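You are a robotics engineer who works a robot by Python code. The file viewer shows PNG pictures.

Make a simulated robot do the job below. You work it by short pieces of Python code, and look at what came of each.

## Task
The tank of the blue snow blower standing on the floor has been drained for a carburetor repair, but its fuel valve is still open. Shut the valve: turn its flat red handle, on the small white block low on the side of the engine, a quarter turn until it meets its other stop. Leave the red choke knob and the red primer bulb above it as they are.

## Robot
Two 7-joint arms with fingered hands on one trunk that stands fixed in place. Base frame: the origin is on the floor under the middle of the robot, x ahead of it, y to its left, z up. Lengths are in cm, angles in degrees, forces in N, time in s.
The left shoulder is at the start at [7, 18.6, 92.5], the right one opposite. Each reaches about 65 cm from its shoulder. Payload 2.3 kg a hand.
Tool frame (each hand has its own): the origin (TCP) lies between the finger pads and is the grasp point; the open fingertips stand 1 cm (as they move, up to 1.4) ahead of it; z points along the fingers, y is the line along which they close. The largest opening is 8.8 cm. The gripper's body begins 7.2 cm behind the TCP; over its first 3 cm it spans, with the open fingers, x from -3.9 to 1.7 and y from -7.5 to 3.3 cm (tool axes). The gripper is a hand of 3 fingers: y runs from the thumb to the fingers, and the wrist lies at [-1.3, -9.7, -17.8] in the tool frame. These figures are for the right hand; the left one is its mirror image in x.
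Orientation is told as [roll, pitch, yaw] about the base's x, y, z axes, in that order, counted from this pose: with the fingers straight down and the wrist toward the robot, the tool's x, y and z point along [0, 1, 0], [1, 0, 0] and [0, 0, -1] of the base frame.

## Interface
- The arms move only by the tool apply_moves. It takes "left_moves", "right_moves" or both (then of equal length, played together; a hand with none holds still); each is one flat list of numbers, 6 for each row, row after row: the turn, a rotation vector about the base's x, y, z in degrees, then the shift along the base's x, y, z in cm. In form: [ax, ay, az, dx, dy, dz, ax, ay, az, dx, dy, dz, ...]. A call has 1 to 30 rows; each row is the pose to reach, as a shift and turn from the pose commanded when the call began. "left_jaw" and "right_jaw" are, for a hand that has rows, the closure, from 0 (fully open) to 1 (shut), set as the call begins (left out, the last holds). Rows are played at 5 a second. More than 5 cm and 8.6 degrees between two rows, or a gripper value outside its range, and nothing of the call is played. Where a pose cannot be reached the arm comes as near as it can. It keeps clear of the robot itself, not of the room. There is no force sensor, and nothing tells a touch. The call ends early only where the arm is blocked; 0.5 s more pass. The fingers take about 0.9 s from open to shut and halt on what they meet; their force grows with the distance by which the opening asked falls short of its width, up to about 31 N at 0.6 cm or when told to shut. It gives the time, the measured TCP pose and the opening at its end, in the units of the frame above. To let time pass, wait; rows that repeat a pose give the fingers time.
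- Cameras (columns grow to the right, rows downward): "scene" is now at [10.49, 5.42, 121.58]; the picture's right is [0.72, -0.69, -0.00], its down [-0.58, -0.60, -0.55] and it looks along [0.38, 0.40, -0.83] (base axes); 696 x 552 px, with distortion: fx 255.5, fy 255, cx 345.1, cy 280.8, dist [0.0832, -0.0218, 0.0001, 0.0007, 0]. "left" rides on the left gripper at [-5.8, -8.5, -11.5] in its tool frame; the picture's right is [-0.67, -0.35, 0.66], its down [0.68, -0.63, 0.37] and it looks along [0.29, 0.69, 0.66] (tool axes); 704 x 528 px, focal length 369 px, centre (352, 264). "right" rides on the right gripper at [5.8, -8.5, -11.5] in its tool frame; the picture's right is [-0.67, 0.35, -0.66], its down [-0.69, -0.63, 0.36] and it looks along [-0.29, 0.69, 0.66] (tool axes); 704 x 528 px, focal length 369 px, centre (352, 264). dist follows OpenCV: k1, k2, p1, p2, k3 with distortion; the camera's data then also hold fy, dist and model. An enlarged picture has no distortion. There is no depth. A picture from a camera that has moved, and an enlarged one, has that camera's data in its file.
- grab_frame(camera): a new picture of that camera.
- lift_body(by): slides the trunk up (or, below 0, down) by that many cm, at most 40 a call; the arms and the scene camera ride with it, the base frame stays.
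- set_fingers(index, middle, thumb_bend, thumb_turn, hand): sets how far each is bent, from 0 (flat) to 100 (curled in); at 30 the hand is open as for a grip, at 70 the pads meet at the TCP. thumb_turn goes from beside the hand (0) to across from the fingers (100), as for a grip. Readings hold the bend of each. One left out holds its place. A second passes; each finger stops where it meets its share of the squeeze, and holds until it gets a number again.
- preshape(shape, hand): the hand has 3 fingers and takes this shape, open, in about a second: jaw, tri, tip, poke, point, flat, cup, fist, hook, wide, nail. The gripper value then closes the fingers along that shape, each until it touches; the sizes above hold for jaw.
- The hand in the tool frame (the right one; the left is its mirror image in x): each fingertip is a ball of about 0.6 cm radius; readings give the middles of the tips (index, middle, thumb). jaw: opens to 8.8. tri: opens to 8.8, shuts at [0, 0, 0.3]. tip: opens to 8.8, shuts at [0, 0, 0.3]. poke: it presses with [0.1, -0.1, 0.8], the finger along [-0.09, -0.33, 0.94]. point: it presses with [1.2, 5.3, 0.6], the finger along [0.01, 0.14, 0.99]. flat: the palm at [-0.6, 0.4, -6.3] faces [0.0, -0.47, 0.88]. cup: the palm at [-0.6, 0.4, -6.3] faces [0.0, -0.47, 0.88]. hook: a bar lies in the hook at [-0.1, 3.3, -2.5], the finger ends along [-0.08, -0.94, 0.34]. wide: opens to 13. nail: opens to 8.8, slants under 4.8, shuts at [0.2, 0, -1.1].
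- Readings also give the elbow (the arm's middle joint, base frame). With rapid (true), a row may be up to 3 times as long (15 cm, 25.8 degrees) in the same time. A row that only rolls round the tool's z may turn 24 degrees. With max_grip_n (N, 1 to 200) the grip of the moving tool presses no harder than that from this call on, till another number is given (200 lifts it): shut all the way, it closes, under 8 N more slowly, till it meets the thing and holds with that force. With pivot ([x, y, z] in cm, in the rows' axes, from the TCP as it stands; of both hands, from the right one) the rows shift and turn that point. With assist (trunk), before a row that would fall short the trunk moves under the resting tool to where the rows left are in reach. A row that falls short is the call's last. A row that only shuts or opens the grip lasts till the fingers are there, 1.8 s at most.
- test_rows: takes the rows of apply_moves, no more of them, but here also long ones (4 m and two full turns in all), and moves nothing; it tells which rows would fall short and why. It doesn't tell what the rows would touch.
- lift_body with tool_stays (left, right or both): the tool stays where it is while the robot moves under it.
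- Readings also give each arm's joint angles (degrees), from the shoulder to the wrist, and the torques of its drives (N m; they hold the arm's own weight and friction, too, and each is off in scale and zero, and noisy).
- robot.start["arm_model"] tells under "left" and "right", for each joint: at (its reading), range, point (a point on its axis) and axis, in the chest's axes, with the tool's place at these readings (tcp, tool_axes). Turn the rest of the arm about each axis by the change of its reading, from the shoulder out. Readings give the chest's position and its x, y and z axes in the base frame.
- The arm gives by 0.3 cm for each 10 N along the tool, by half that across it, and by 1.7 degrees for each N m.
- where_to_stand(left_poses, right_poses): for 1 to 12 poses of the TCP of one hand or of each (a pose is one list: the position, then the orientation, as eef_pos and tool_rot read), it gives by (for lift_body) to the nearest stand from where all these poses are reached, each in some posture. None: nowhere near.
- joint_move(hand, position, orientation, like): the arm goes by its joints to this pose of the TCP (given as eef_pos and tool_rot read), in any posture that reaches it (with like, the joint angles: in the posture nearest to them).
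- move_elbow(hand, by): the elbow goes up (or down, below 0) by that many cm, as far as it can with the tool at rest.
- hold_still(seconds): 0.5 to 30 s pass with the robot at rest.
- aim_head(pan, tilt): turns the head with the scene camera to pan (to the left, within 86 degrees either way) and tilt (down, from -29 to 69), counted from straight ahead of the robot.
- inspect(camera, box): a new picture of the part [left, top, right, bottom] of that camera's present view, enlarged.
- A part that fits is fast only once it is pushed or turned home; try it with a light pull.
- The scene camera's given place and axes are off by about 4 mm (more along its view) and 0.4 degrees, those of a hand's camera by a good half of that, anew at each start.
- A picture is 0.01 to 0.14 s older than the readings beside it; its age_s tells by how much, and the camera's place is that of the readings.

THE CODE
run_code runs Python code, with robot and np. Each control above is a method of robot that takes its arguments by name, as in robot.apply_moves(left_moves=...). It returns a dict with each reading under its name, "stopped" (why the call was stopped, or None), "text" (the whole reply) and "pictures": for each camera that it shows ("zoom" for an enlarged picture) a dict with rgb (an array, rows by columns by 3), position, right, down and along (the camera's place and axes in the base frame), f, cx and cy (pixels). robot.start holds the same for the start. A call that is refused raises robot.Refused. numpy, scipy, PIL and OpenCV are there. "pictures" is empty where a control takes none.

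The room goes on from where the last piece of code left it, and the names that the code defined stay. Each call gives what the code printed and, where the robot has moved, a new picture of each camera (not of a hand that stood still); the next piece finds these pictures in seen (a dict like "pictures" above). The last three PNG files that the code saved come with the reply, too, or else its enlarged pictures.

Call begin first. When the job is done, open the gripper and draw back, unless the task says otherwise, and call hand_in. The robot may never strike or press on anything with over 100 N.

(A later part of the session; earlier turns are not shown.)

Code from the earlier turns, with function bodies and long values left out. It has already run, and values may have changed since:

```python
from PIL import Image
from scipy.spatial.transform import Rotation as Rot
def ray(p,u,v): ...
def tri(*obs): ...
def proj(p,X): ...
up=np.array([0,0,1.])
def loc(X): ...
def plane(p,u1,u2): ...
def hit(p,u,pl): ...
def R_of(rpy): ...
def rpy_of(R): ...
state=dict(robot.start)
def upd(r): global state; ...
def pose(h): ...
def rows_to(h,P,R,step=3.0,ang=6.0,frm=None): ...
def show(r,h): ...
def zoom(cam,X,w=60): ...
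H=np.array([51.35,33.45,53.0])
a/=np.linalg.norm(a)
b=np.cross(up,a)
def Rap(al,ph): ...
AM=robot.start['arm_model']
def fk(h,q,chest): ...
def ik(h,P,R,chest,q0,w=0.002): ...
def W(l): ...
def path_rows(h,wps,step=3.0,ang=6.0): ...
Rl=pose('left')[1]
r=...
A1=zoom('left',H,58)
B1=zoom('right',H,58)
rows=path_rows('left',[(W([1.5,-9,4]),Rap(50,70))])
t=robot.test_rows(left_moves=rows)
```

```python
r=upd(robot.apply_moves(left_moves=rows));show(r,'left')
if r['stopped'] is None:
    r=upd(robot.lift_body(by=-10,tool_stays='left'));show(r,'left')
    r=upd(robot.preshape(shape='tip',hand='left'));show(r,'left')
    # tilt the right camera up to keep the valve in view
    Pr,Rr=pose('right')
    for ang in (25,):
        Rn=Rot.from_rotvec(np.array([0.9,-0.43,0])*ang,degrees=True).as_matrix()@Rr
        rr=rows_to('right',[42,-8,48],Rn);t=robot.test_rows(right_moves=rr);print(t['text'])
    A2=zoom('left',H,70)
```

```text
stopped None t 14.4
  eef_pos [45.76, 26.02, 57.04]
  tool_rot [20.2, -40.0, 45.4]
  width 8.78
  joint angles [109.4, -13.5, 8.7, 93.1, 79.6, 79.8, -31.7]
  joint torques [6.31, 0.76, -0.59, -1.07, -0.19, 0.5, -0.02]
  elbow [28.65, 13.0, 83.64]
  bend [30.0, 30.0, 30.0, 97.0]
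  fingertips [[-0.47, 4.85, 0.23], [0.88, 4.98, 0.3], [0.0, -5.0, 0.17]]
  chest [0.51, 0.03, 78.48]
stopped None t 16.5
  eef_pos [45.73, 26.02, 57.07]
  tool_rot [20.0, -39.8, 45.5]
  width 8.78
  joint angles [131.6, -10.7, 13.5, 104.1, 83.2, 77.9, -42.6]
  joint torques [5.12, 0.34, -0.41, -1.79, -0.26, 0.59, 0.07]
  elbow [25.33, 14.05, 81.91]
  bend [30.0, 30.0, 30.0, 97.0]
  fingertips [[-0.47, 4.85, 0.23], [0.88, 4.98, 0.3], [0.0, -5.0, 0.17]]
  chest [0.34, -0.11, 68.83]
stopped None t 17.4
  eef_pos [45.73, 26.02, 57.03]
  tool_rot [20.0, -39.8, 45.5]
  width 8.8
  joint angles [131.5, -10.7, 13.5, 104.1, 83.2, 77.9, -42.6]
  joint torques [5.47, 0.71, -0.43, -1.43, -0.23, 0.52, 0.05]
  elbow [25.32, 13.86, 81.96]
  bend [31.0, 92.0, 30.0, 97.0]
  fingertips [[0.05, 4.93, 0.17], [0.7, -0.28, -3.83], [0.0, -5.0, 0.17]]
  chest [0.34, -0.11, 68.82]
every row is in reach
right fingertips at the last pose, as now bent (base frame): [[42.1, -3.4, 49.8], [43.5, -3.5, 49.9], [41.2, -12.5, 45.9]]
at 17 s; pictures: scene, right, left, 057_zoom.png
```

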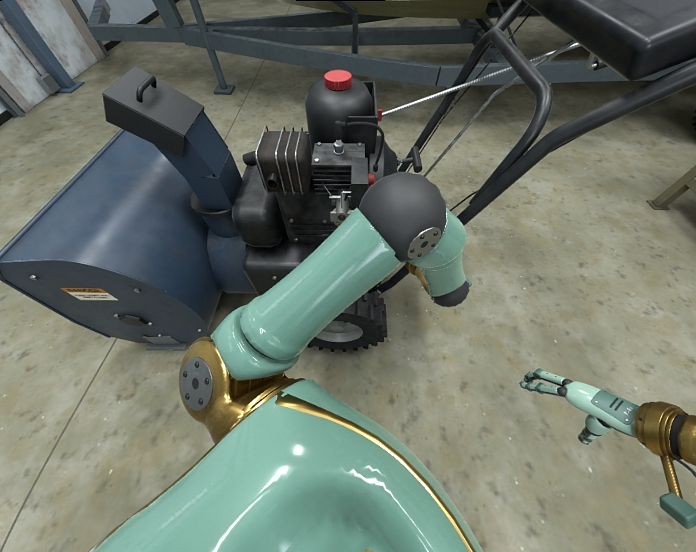

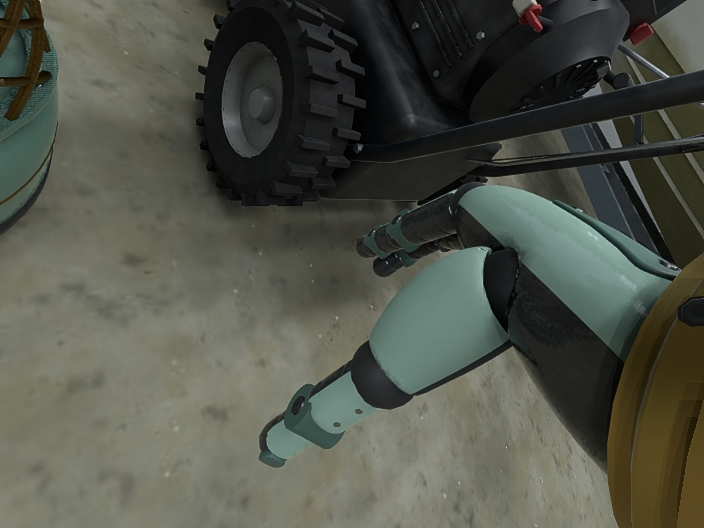

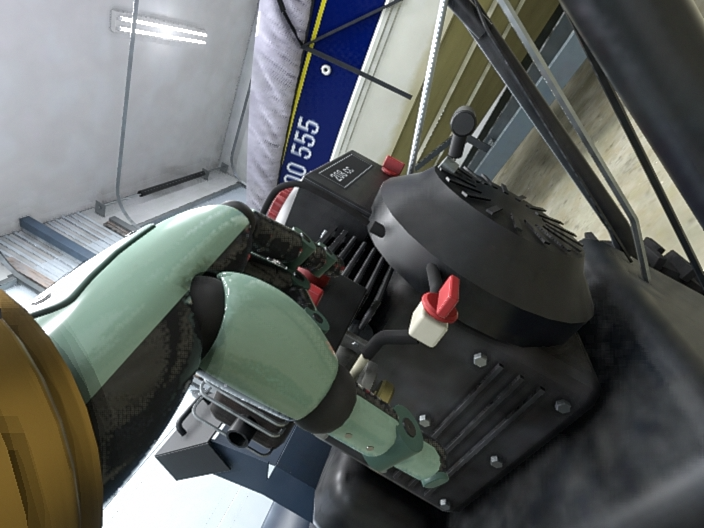

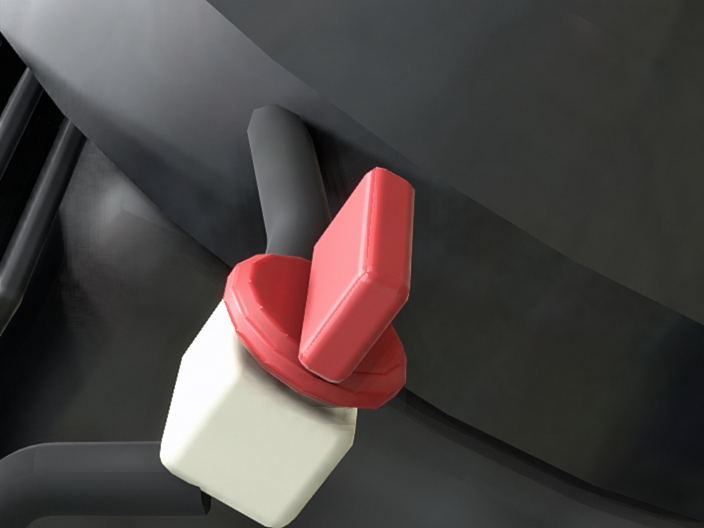

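```python
C={'NOT':((418,298),(368,275),(369,262)),'FOT':((325,170),(374,169),(427,291)),'NOB':((453,305),(408,294),(350,280)),'NIT':((345,378),(301,357),(346,210)),'NIB':((378,397),(338,381),(326,226))}
for k,(u1,u2,u3) in C.items():
    X,e=tri((A1,*u1),(A2,*u2));X3,e3=tri((A1,*u1),(A2,*u2),(B1,*u3));print(k,loc(X),e,loc(X3),e3)
r=upd(robot.apply_moves(right_moves=rr,left_moves=[0.]*len(rr),left_jaw=0.55));show(r,'right');show(r,'left')
```

```text
NOT [ 0.56 -1.32  0.12] [0.07, 0.07] [ 0.81 -1.6   0.48] [0.18, 0.27, 0.35]
FOT [0.68 1.29 0.22] [0.06, 0.06] [0.93 1.   0.58] [0.17, 0.28, 0.39]
NOB [ 0.62 -1.37 -0.38] [0.07, 0.07] [ 0.88 -1.66 -0.01] [0.18, 0.27, 0.35]
NIT [-0.92 -1.2   0.16] [0.05, 0.05] [-0.63 -1.47  0.5 ] [0.16, 0.26, 0.34]
NIB [-0.94 -1.32 -0.36] [0.1, 0.1] [-0.62 -1.62  0.01] [0.23, 0.27, 0.37]
stopped None t 19.6
  eef_pos [41.82, -7.97, 47.98]
  tool_rot [-7.1, -24.1, 81.4]
  width 8.74
  joint angles [118.7, 31.0, 19.3, 96.9, 53.6, -38.2, -147.6]
  joint torques [4.94, -0.87, 2.29, -0.75, 0.2, -0.48, 0.11]
  elbow [25.63, -29.61, 76.42]
  bend [30.0, 30.0, 30.0, 97.0]
  fingertips [[0.53, 4.91, 0.2], [-0.92, 4.98, 0.24], [-0.06, -4.97, 0.1]]
  chest [0.33, -0.13, 68.82]
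stopped None t 19.6
  eef_pos [45.73, 26.01, 57.03]
  tool_rot [20.1, -40.0, 45.5]
  width 3.98
  joint angles [131.5, -10.7, 13.5, 104.0, 83.2, 77.9, -42.6]
  joint torques [5.32, 0.73, -0.36, -1.57, -0.22, 0.51, 0.02]
  elbow [25.43, 13.77, 81.99]
  bend [52.0, 93.0, 52.0, 100.0]
  fingertips [[0.01, 2.57, 0.26], [0.85, -0.27, -3.98], [0.09, -2.8, 0.34]]
  chest [0.33, -0.13, 68.82]
at 20 s; pictures: scene, right, left
```

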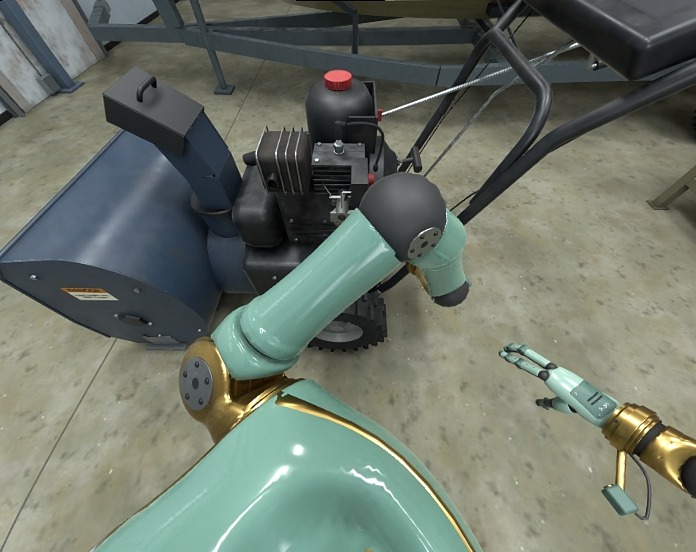

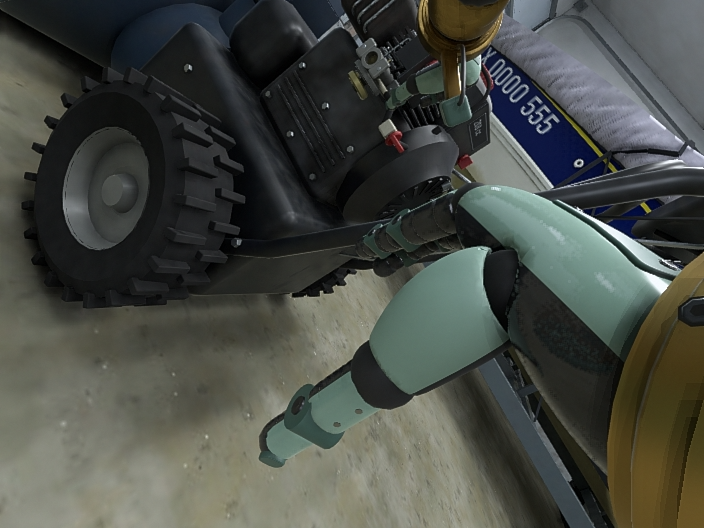

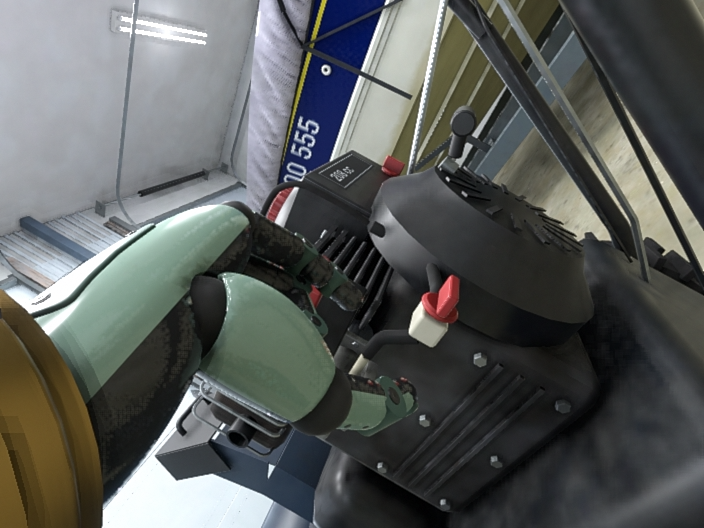

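```python
from PIL import ImageDraw
H=W([-0.13,-0.05,-0.08])
def tips(h='left'):
    p,R=pose(h);return [p+R@np.array(t) for t in state[h+'_fingertips']]
def overlay(pic,name,th=None,extra=[]):
    im=Image.fromarray(pic['rgb']).convert('RGB');d=ImageDraw.Draw(im)
    for X in tips():
        u=proj(pic,X);rad=pic['f']*0.6/((X-pic['position'])@pic['along'])
        d.ellipse([u[0]-rad,u[1]-rad,u[0]+rad,u[1]+rad],outline=(255,255,0))
    if th is not None:
        t=np.radians(th);e1=b*np.cos(t)-up*np.sin(t);e2=up*np.cos(t)+b*np.sin(t)
        cs={(i,j,k):proj(pic,H+a*0.8*i+e1*1.38*j+e2*0.3*k) for i in(-1,1) for j in(-1,1) for k in(-1,1)}
        for c in cs:
            for c2 in cs:
                if sum(x!=y for x,y in zip(c,c2))==1: d.line([*cs[c],*cs[c2]],fill=(0,255,255))
    im.save(name)
z=robot.inspect(camera='left',box=[290,250,490,430])['pictures']['zoom'];overlay(z,'o1.png',0)
z=zoom('right',W([0,-4,2]),70);overlay(z,'o2.png',0)
print([loc(x) for x in tips()])
```

```text
[array([ 1.25, -7.07,  5.58]), array([  1.93, -11.99,   7.02]), array([  1.15, -11.15,   2.09])]
at 20 s; pictures: o1.png, o2.png
```

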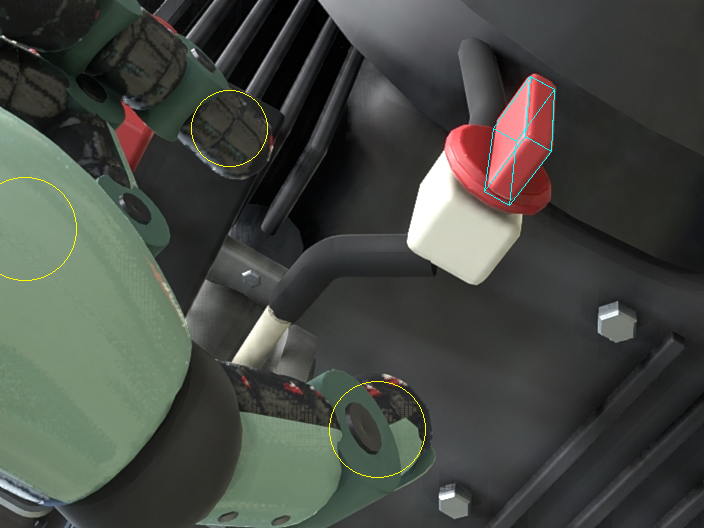

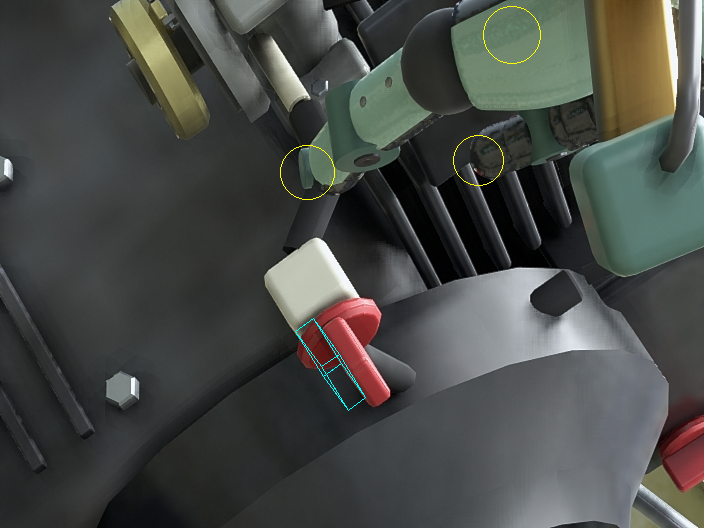

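```python
G=H+a*0.15
def tcp_for(R,G=G,back=0.): return G-R@np.array([0.03,-0.08,0.3+back])
Rg=Rap(20,70)
rows=path_rows('left',[(tcp_for(Rg,back=7)+a*0.5,Rap(28,70)),(tcp_for(Rg,back=3),Rg)],step=1.5,ang=4)
full=path_rows('left',[(tcp_for(Rg,back=3),Rg)]+[(tcp_for(Rap(al,70)),Rap(al,70)) for al in (20,35,50,65,80,92)],step=4,ang=8)
print(robot.test_rows(left_moves=full)['text'])
t=robot.test_rows(left_moves=rows);print(t['text'])
if 'every row is in reach' in t['text']:
    r=upd(robot.apply_moves(left_moves=rows));show(r,'left')
    print('err',np.array(state['left_eef_pos'])-tcp_for(Rg,back=3))
    z=zoom('left',H,110);overlay(z,'o1.png',0)
    z=zoom('right',H,70);overlay(z,'o2.png',0)
    print([loc(x) for x in tips()])
```

```text
every row is in reach
left fingertips at the last pose, as now bent (base frame): [[53.3, 35.3, 52.8], [51.8, 32.8, 57.2], [49.6, 31.5, 52.9]]
every row is in reach
left fingertips at the last pose, as now bent (base frame): [[50.9, 31.4, 56.3], [47.9, 27.4, 55.1], [49.6, 30.2, 51.4]]
stopped None t 21.9
  eef_pos [50.22, 30.69, 53.97]
  tool_rot [20.5, -70.1, 44.4]
  width 4.02
  joint angles [98.6, -10.4, -0.9, 76.3, 67.5, 98.2, -27.4]
  joint torques [6.73, -0.2, -0.74, -1.29, -0.19, 0.63, 0.05]
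  elbow [29.39, 14.28, 69.53]
  bend [52.0, 93.0, 52.0, 100.0]
  fingertips [[0.01, 2.57, 0.26], [0.85, -0.27, -3.98], [0.09, -2.8, 0.34]]
  chest [0.35, -0.12, 68.42]
err [ 0.09  0.15 -0.08]
[array([ 1.18, -1.61,  3.38]), array([ 1.79, -6.6 ,  2.17]), array([ 1.05, -3.39, -1.68])]
at 22 s; pictures: scene, left, o1.png, o2.png
```

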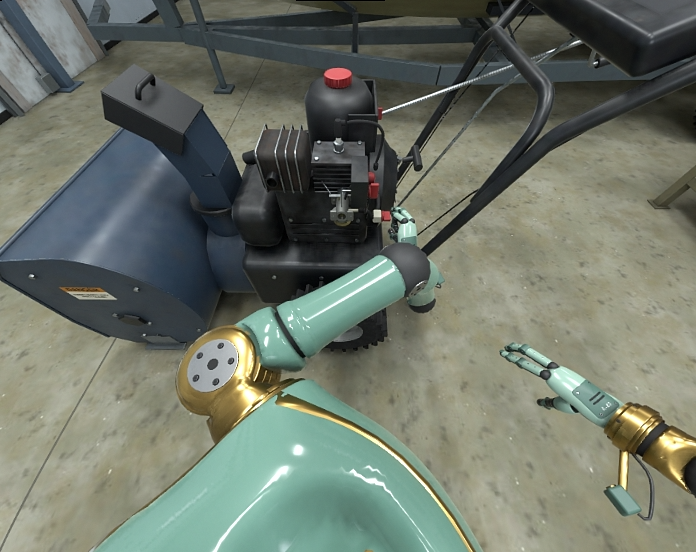

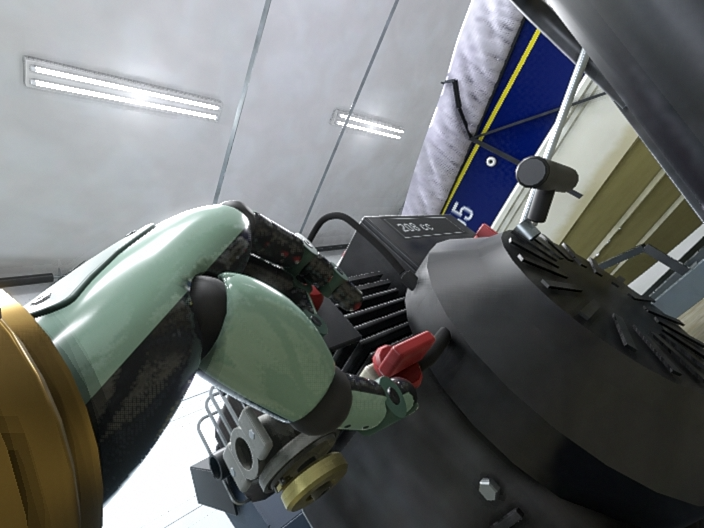

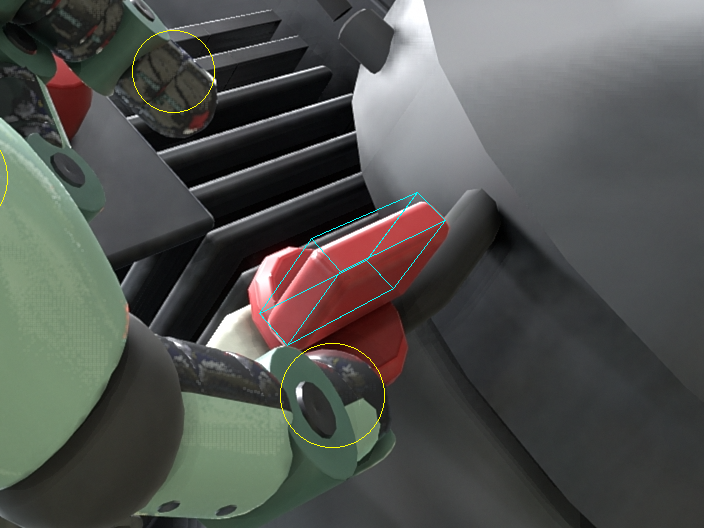

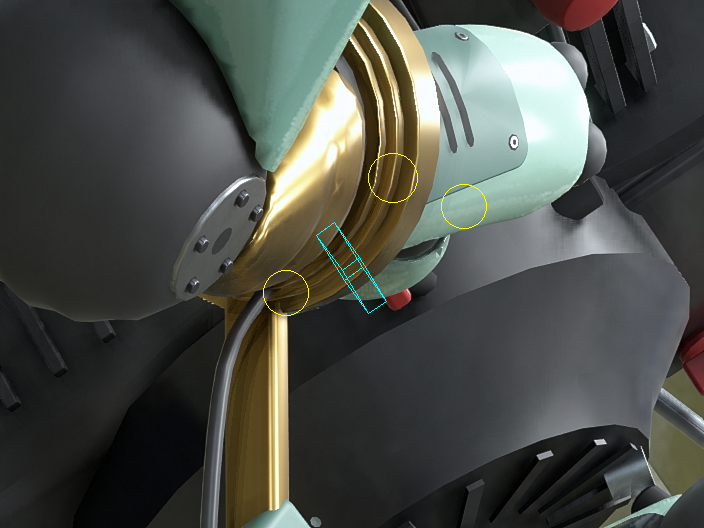

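```python
cmd=(tcp_for(Rg,back=3),Rg)
def go(wps,step=1.0,ang=4.0,hold=0,**kw):
    """rows relative to last commanded pose"""
    global cmd
    p0,R0_=cmd;rows=[];pp,Rp=p0,R0_
    for P,R in wps:
        P=np.array(P,float);rv=Rot.from_matrix(R@Rp.T).as_rotvec(degrees=True);d=P-pp
        n=int(max(1,np.ceil(np.linalg.norm(d)/step),np.ceil(np.linalg.norm(rv)/ang)))
        for i in range(1,n+1):
            Ri=Rot.from_rotvec(rv*i/n,degrees=True).as_matrix()@Rp
            rows+=list(Rot.from_matrix(Ri@R0_.T).as_rotvec(degrees=True))+list(pp+d*i/n-p0)
        pp,Rp=P,R
    rows+=rows[-6:]*hold
    r=upd(robot.apply_moves(left_moves=[float(x) for x in rows],**kw));cmd=(pp,Rp)
    p,R=pose('left')
    print('stopped',r['stopped'],'| pos err(a,b,z)',loc(p)-loc(pp),'rot err',Rot.from_matrix(R@Rp.T).as_rotvec(degrees=True),'w',r['left_width'],'bend',r['left_bend'])
    print('  tips',[loc(x) for x in tips()],'tq',r['left_joint torques'],'q',r['left_joint angles'])
    return r
r=go([(tcp_for(Rg),Rg)],step=0.7)
z=zoom('left',H,100);overlay(z,'o1.png',0)
zS=zoom('scene',H,40);overlay(zS,'o2.png',0)
```

```text
stopped None | pos err(a,b,z) [ 0.01  0.09 -0.14] rot err [ 0.17  0.03 -0.43] w 4.02 bend [52.0, 93.0, 52.0, 100.0]
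  tips [array([0.21, 0.96, 2.36]), array([ 0.83, -4.03,  1.15]), array([ 0.08, -0.82, -2.7 ])] tq [6.75, 0.12, -0.7, -1.24, -0.17, 0.53, 0.04] q [95.2, -6.8, -3.5, 70.9, 64.7, 94.7, -27.8]
at 23 s; pictures: scene, left, o1.png, o2.png
```

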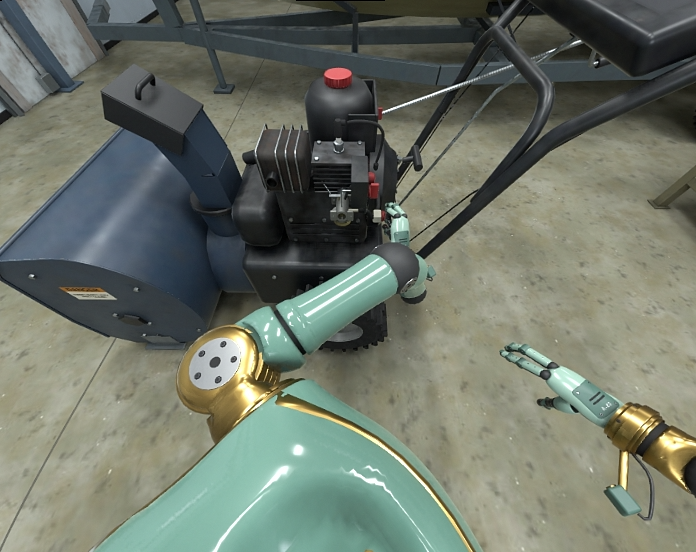

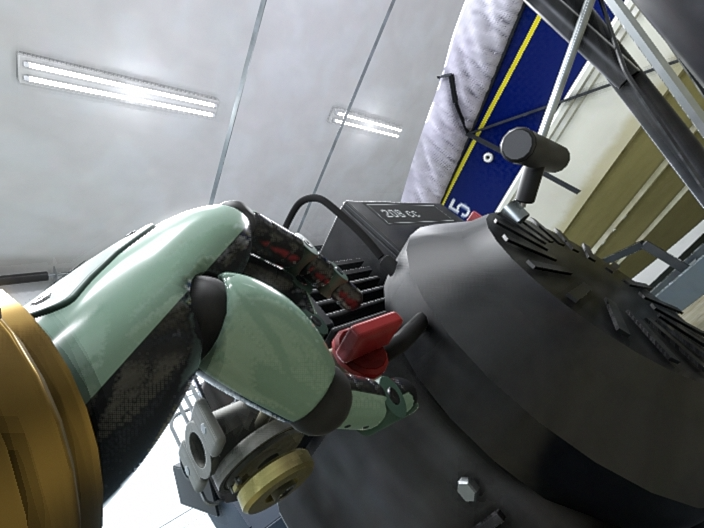

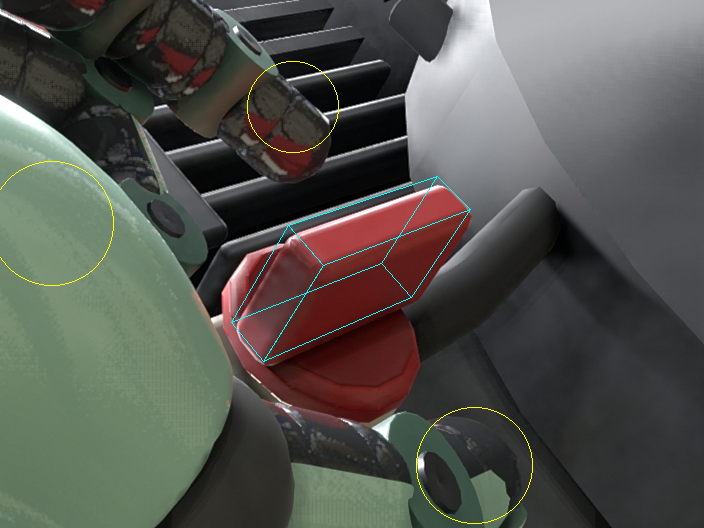

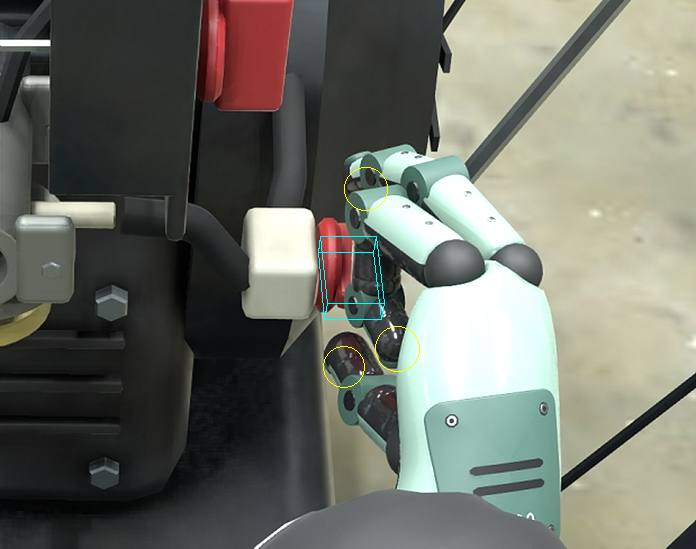

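```python
Hcam=H.copy()   # as the left camera sees it
H=H+a*0.35+up*0.15
G=H+a*0.12
r=go([(tcp_for(Rg,G)+up*0.1,Rg)],step=0.3,hold=3,left_jaw=0.78)
z=zoom('left',H,70);overlay(z,'o1.png',0)
zS=zoom('scene',H,30);overlay(zS,'o2.png',0)
```

```text
stopped None | pos err(a,b,z) [-0.11 -0.04  0.08] rot err [ 0.14  0.   -0.52] w 1.98 bend [60.0, 93.0, 61.0, 100.0]
  tips [array([0.01, 0.58, 1.65]), array([ 0.82, -4.1 ,  1.4 ]), array([-0.  , -0.57, -1.32])] tq [6.16, 0.58, -0.87, -1.72, -0.23, 0.44, -0.01] q [95.8, -7.1, -3.3, 70.9, 64.9, 94.6, -28.5]
at 25 s; pictures: scene, left, o1.png, o2.png
```

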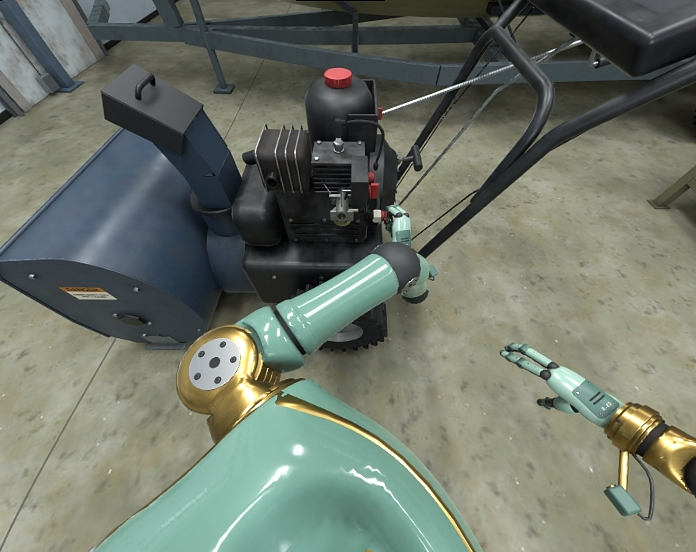

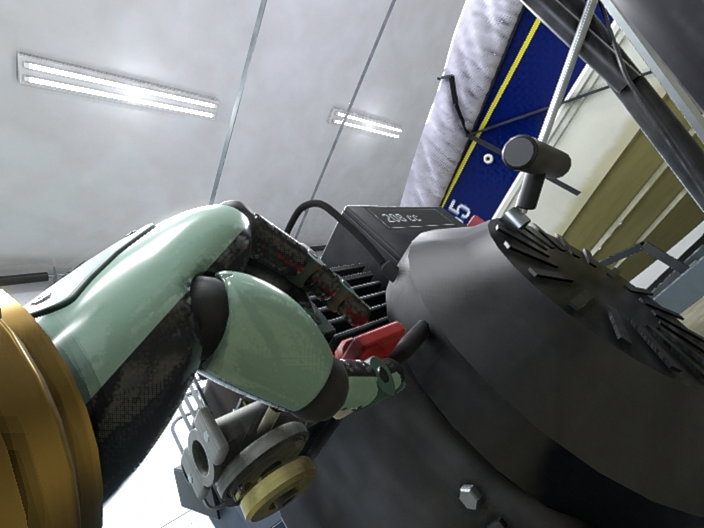

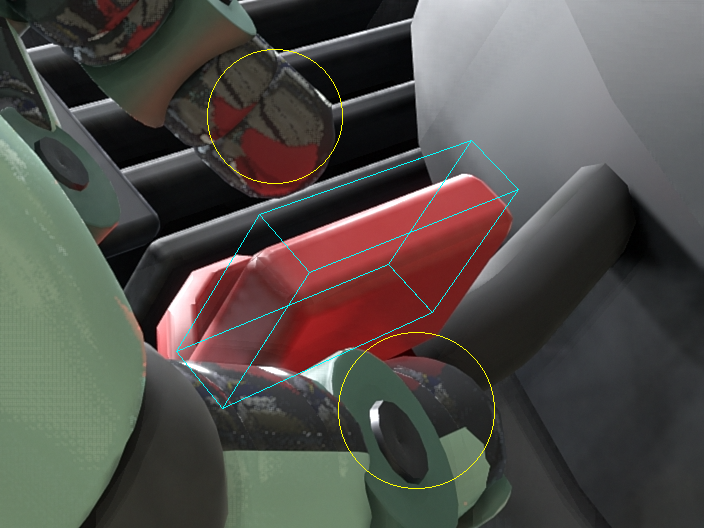

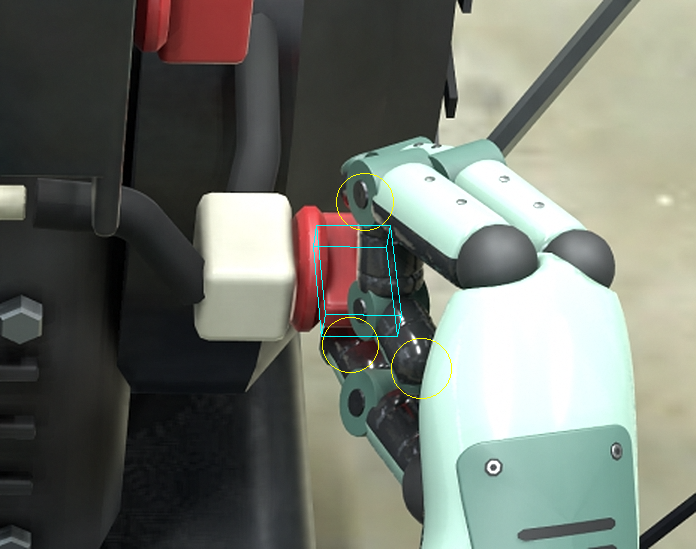

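```python
def fixcam(z):
    z=dict(z);z['position']=np.array(z['position'])+pose('left')[1]@np.array([-0.27,0.17,0.0]);return z
def look(th,w=70):
    z=fixcam(zoom('left',H,w));overlay(z,'o1.png',th)
    zS=zoom('scene',H,30);overlay(zS,'o2.png',th)
    return z,zS
r=go([(tcp_for(Rg,G)+a*0.08,Rg)],step=0.3,hold=1)
r=go([cmd],hold=6,left_jaw=1.0,max_grip_n=10)
z,zS=look(0)
```

```text
stopped None | pos err(a,b,z) [ 0.01  0.03 -0.02] rot err [ 0.1   0.1  -0.73] w 1.67 bend [60.0, 93.0, 62.0, 100.0]
  tips [array([0.13, 0.65, 1.58]), array([ 1.01, -4.03,  1.21]), array([ 0.22, -0.45, -1.49])] tq [6.4, 0.07, -0.91, -1.53, -0.19, 0.55, 0.07] q [95.3, -7.2, -3.2, 70.2, 64.9, 94.6, -28.8]
stopped None | pos err(a,b,z) [-0.2   0.08 -0.14] rot err [ 0.21 -0.07 -0.42] w 0.31 bend [68.0, 100.0, 67.0, 100.0]
  tips [array([0.23, 0.54, 0.54]), array([ 1.13, -4.72,  1.5 ]), array([ 0.15, -0.12, -0.87])] tq [6.66, -1.02, -0.21, -1.93, -0.74, 0.04, 0.1] q [95.2, -7.1, -3.3, 70.1, 65.0, 94.7, -28.8]
at 28 s; pictures: scene, left, o1.png, o2.png
```

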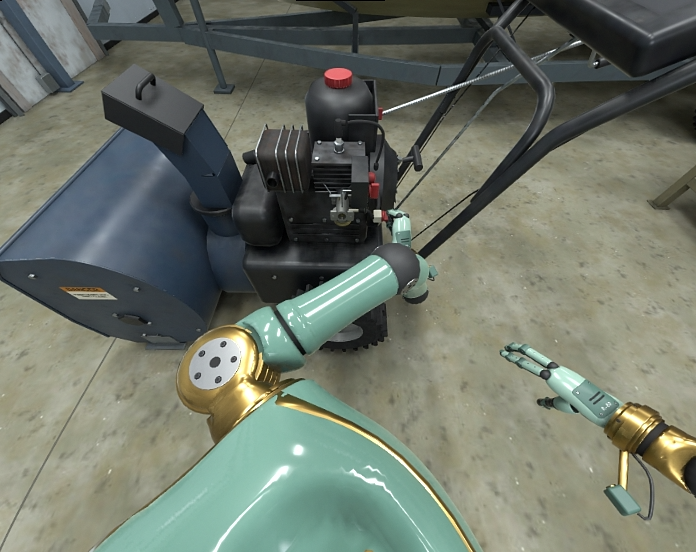

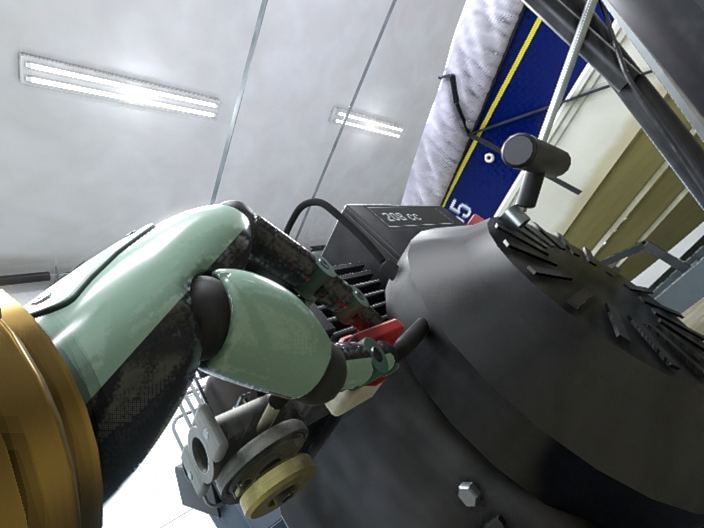

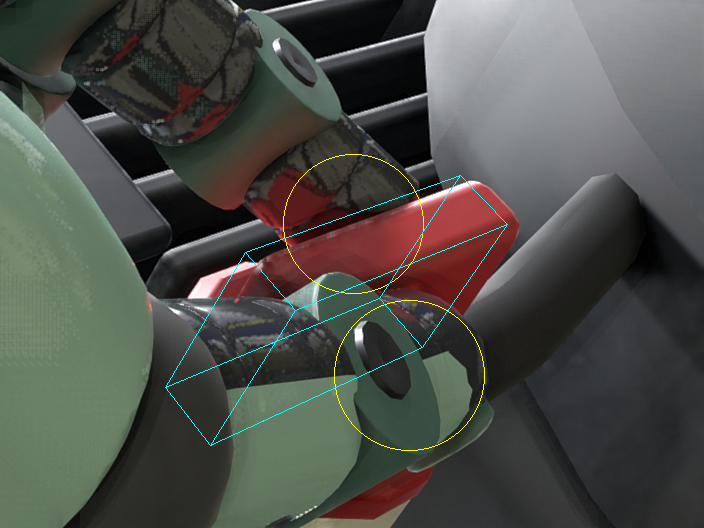

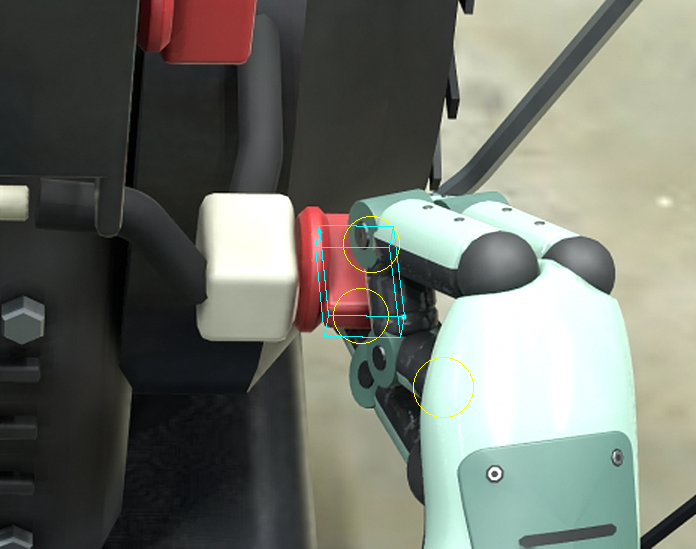

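```python
H=H+b*0.08-up*0.1
grasp=cmd
def turned(d,g=None):
    g=g or grasp
    Q=Rot.from_rotvec(-a*d,degrees=True).as_matrix()
    return (H+Q@(g[0]-H),Q@g[1])
r=go([turned(d) for d in (3,6,9,12,15)],hold=1)
z,zS=look(0)
```

```text
stopped None | pos err(a,b,z) [-0.22  0.06  0.  ] rot err [ 0.91 -0.51 -0.29] w 0.35 bend [68.0, 100.0, 67.0, 100.0]
  tips [array([0.21, 0.63, 0.66]), array([ 1.14, -4.24,  2.88]), array([ 0.21, -0.54, -0.88])] tq [6.51, -1.72, 1.49, -2.07, -0.73, -0.56, 0.14] q [107.0, -4.6, 1.5, 80.5, 66.1, 83.7, -35.3]
at 29 s; pictures: scene, left, o1.png, o2.png
```

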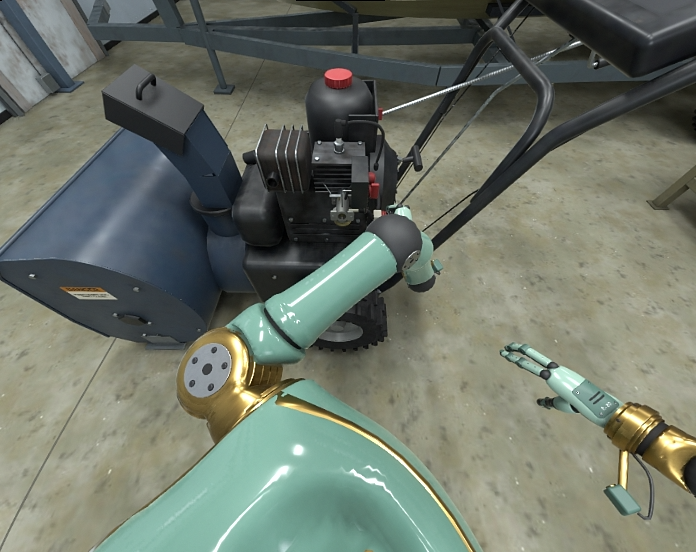

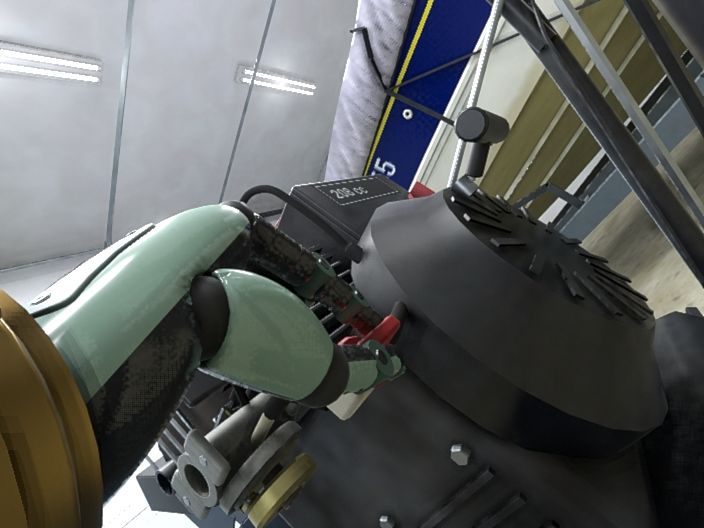

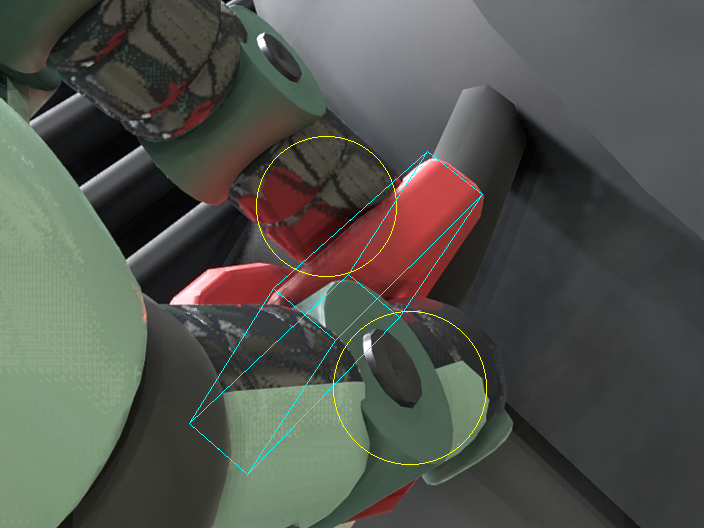

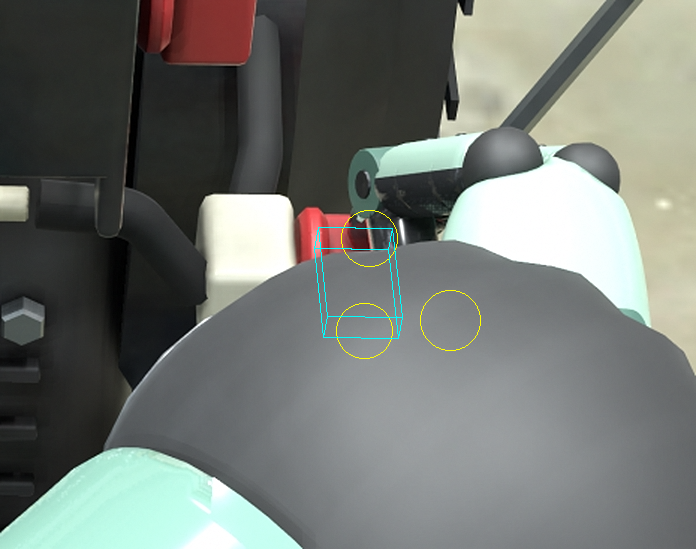

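```python
r=go([cmd],hold=4,left_jaw=0.72,max_grip_n=20)
R1=Rap(12,72)
# index tip centre 1.0 cm toward the near end, 1.35 cm above the handle's mid-plane
def tcp_tip(R,X,i): return X-R@np.array(state['left_fingertips'][i])
P1=tcp_tip(R1,H+a*0.15-b*1.0+up*1.4,0)
r=go([(tcp_for(R1,H+a*0.15),R1),(P1,R1)],step=0.4,ang=4,hold=2)
z,zS=look(0)
def jac(q,X):
    chest=np.array(state['chest position']);m=AM['left'];R=np.eye(3);J=[]
    pts=fk('left',q,chest)[2]
    for i in range(7):
        ax=np.array(m['axis'][i]);ax=ax/np.linalg.norm(ax)
        J.append(np.cross(R@ax,(X-pts[i])/100));R=R@Rot.from_rotvec(ax*np.radians(q[i]-m['at'][i])).as_matrix()
    return np.array(J)
def force(tq0):
    J=jac(state['left_joint angles'],H);w=np.array([1/.5,1/.4,1/.3,1/.3,1/.08,1/.08,1/.08])
    F=np.linalg.lstsq(J*w[:,None],(np.array(state['left_joint torques'])-tq0)*w,rcond=None)[0]
    return np.array([F@a,F@b,F[2]])
tq0=np.array(state['left_joint torques'])
```

```text
stopped None | pos err(a,b,z) [-0.04  0.12  0.04] rot err [ 0.29 -0.13 -0.44] w 2.52 bend [58.0, 93.0, 59.0, 100.0]
  tips [array([0.25, 1.15, 1.72]), array([ 0.89, -3.61,  2.42]), array([ 0.17, -0.91, -1.35])] tq [6.4, -0.01, -0.51, -1.67, -0.2, 0.57, 0.04] q [107.5, -4.4, 1.8, 80.8, 66.2, 83.3, -35.6]
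stopped None | pos err(a,b,z) [ 0.03  0.02 -0.2 ] rot err [ 0.07  0.35 -0.24] w 2.52 bend [58.0, 93.0, 59.0, 100.0]
  tips [array([ 0.1 , -0.99,  1.17]), array([ 0.7 , -5.66,  0.03]), array([ 0.12, -1.7 , -2.43])] tq [6.41, 0.2, -0.84, -1.46, -0.14, 0.48, 0.02] q [88.0, -8.4, -5.3, 65.2, 64.1, 101.9, -24.2]
at 33 s; pictures: scene, left, o1.png, o2.png
```

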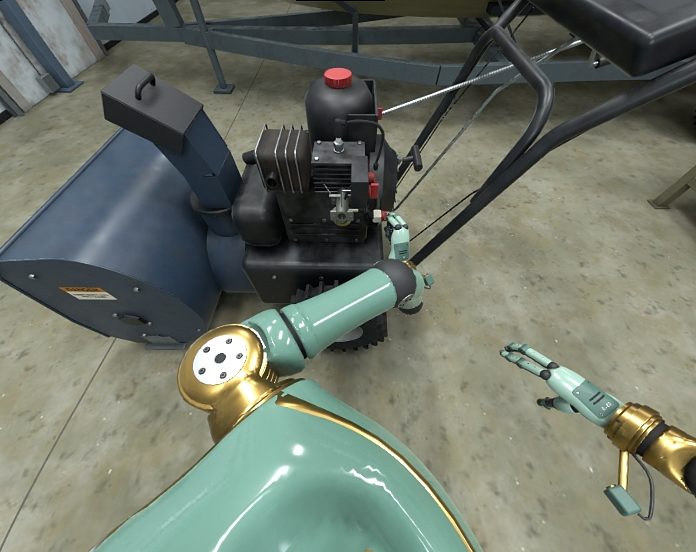

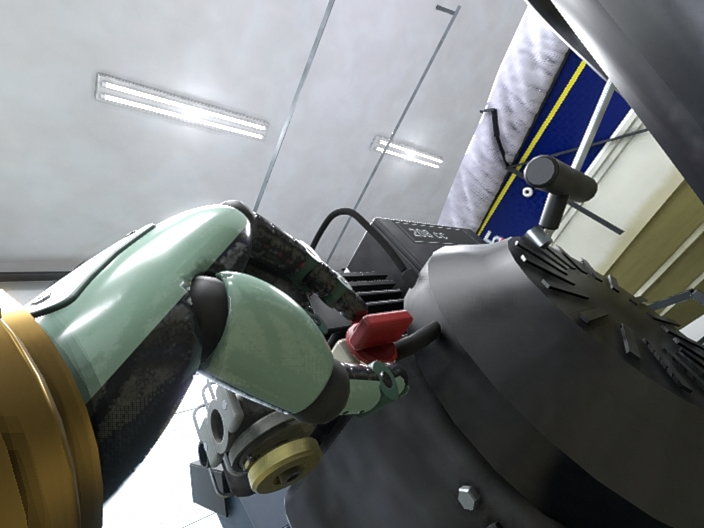

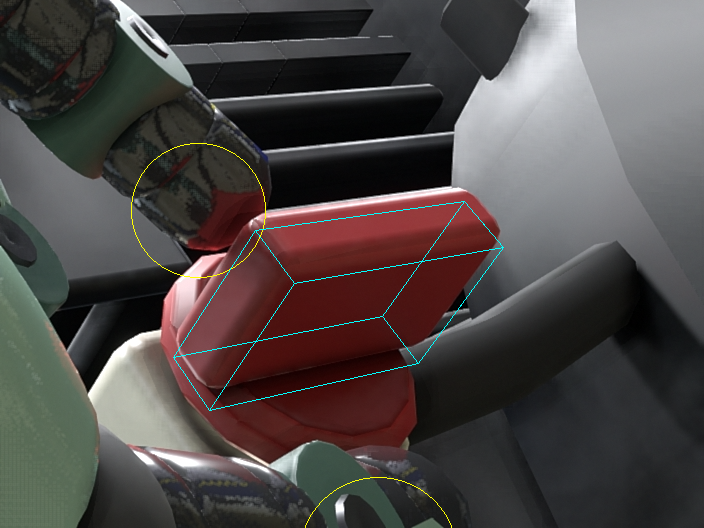

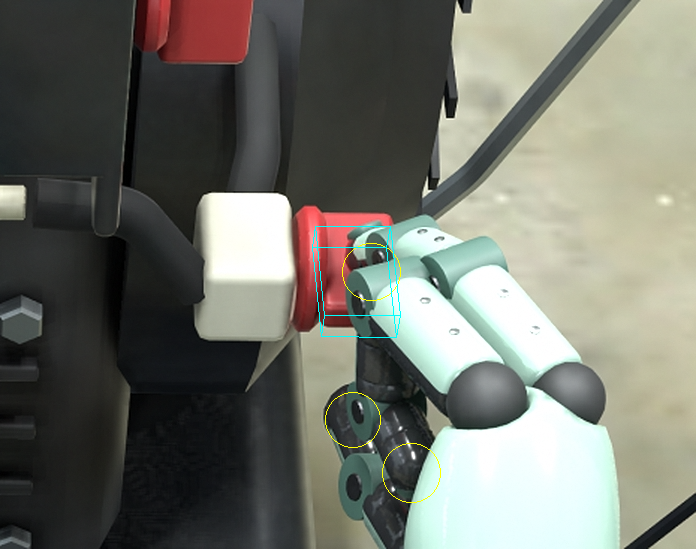

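```python
for i in range(1,8):
    r=go([(P1-up*0.15*i,R1)],hold=1)
    F=force(tq0);print('   step',i,'F',F)
    if np.linalg.norm(F)>10 or r['stopped']: break
z,zS=look(0)
```

```text
stopped None | pos err(a,b,z) [ 0.03 -0.02 -0.09] rot err [ 0.07  0.35 -0.24] w 2.52 bend [58.0, 93.0, 59.0, 100.0]
  tips [array([ 0.1 , -1.04,  1.13]), array([ 0.7 , -5.7 , -0.01]), array([ 0.12, -1.74, -2.47])] tq [6.0, -0.37, -0.71, -1.46, -0.11, 0.54, 0.04] q [87.9, -8.4, -5.3, 65.2, 64.1, 102.0, -24.1]
   step 1 F [ 0.19 -1.63 -0.19]
stopped None | pos err(a,b,z) [-0.01  0.09 -0.17] rot err [ 0.07  0.35 -0.24] w 2.52 bend [58.0, 93.0, 59.0, 100.0]
  tips [array([ 0.06, -0.92,  0.9 ]), array([ 0.66, -5.59, -0.24]), array([ 0.08, -1.63, -2.7 ])] tq [6.58, 0.25, -0.68, -1.28, -0.11, 0.53, 0.05] q [87.6, -8.3, -5.4, 64.9, 64.0, 101.9, -24.0]
   step 2 F [-0.11 -0.5   0.03]
stopped None | pos err(a,b,z) [-0.01  0.02  0.06] rot err [ 0.14  0.28 -0.24] w 2.52 bend [58.0, 93.0, 59.0, 100.0]
  tips [array([ 0.06, -0.96,  1.08]), array([ 0.66, -5.66, -0.17]), array([ 0.08, -1.7 , -2.62])] tq [6.11, 0.34, -0.78, -1.46, -0.16, 0.5, 0.03] q [87.1, -8.2, -5.4, 64.2, 64.0, 101.8, -24.2]
   step 3 F [ 0.02 -0.13  0.  ]
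stopped None | pos err(a,b,z) [-0.04  0.17 -0.06] rot err [ 0.05  0.33 -0.23] w 2.53 bend [57.0, 93.0, 59.0, 100.0]
  tips [array([ 0.03, -0.8 ,  0.81]), array([ 0.63, -5.5 , -0.43]), array([ 0.05, -1.55, -2.89])] tq [5.68, 0.45, -0.79, -1.41, -0.14, 0.18, -0.02] q [86.5, -8.1, -5.5, 63.4, 63.9, 101.8, -24.4]
   step 4 F [ 0.15  1.13 -1.08]
stopped None | pos err(a,b,z) [0.08 0.   0.  ] rot err [ 0.12  0.26 -0.33] w 2.35 bend [56.0, 93.0, 59.0, 100.0]
  tips [array([ 0.24, -0.93,  0.81]), array([ 0.74, -5.67, -0.53]), array([ 0.17, -1.71, -2.98])] tq [4.72, 0.37, -0.25, -1.1, -0.05, -0.25, -0.05] q [86.1, -8.2, -5.5, 62.9, 63.9, 101.9, -24.6]
   step 5 F [ 0.41  1.06 -3.16]
stopped None | pos err(a,b,z) [-0.05 -0.01  0.18] rot err [ 0.22  0.22 -0.14] w 2.63 bend [57.0, 93.0, 59.0, 100.0]
  tips [array([ 0.11, -0.93,  0.78]), array([ 0.62, -5.69, -0.5 ]), array([ 0.04, -1.72, -2.95])] tq [4.16, -0.21, 0.23, -0.82, 0.07, -0.45, -0.04] q [86.0, -8.1, -5.5, 62.8, 63.8, 101.8, -24.5]
   step 6 F [ 0.6  -0.43 -4.62]
stopped None | pos err(a,b,z) [0.08 0.02 0.24] rot err [ 0.19  0.19 -0.33] w 2.49 bend [58.0, 93.0, 59.0, 100.0]
  tips [array([ 0.16, -1.02,  0.58]), array([ 0.74, -5.66, -0.59]), array([ 0.17, -1.7 , -3.04])] tq [4.4, 0.54, 0.17, -0.58, 0.09, -0.63, -0.02] q [85.4, -8.0, -5.6, 62.1, 63.8, 101.9, -24.6]
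   step 7 F [ 0.31  1.52 -4.88]
at 38 s; pictures: scene, left, o1.png, o2.png
```

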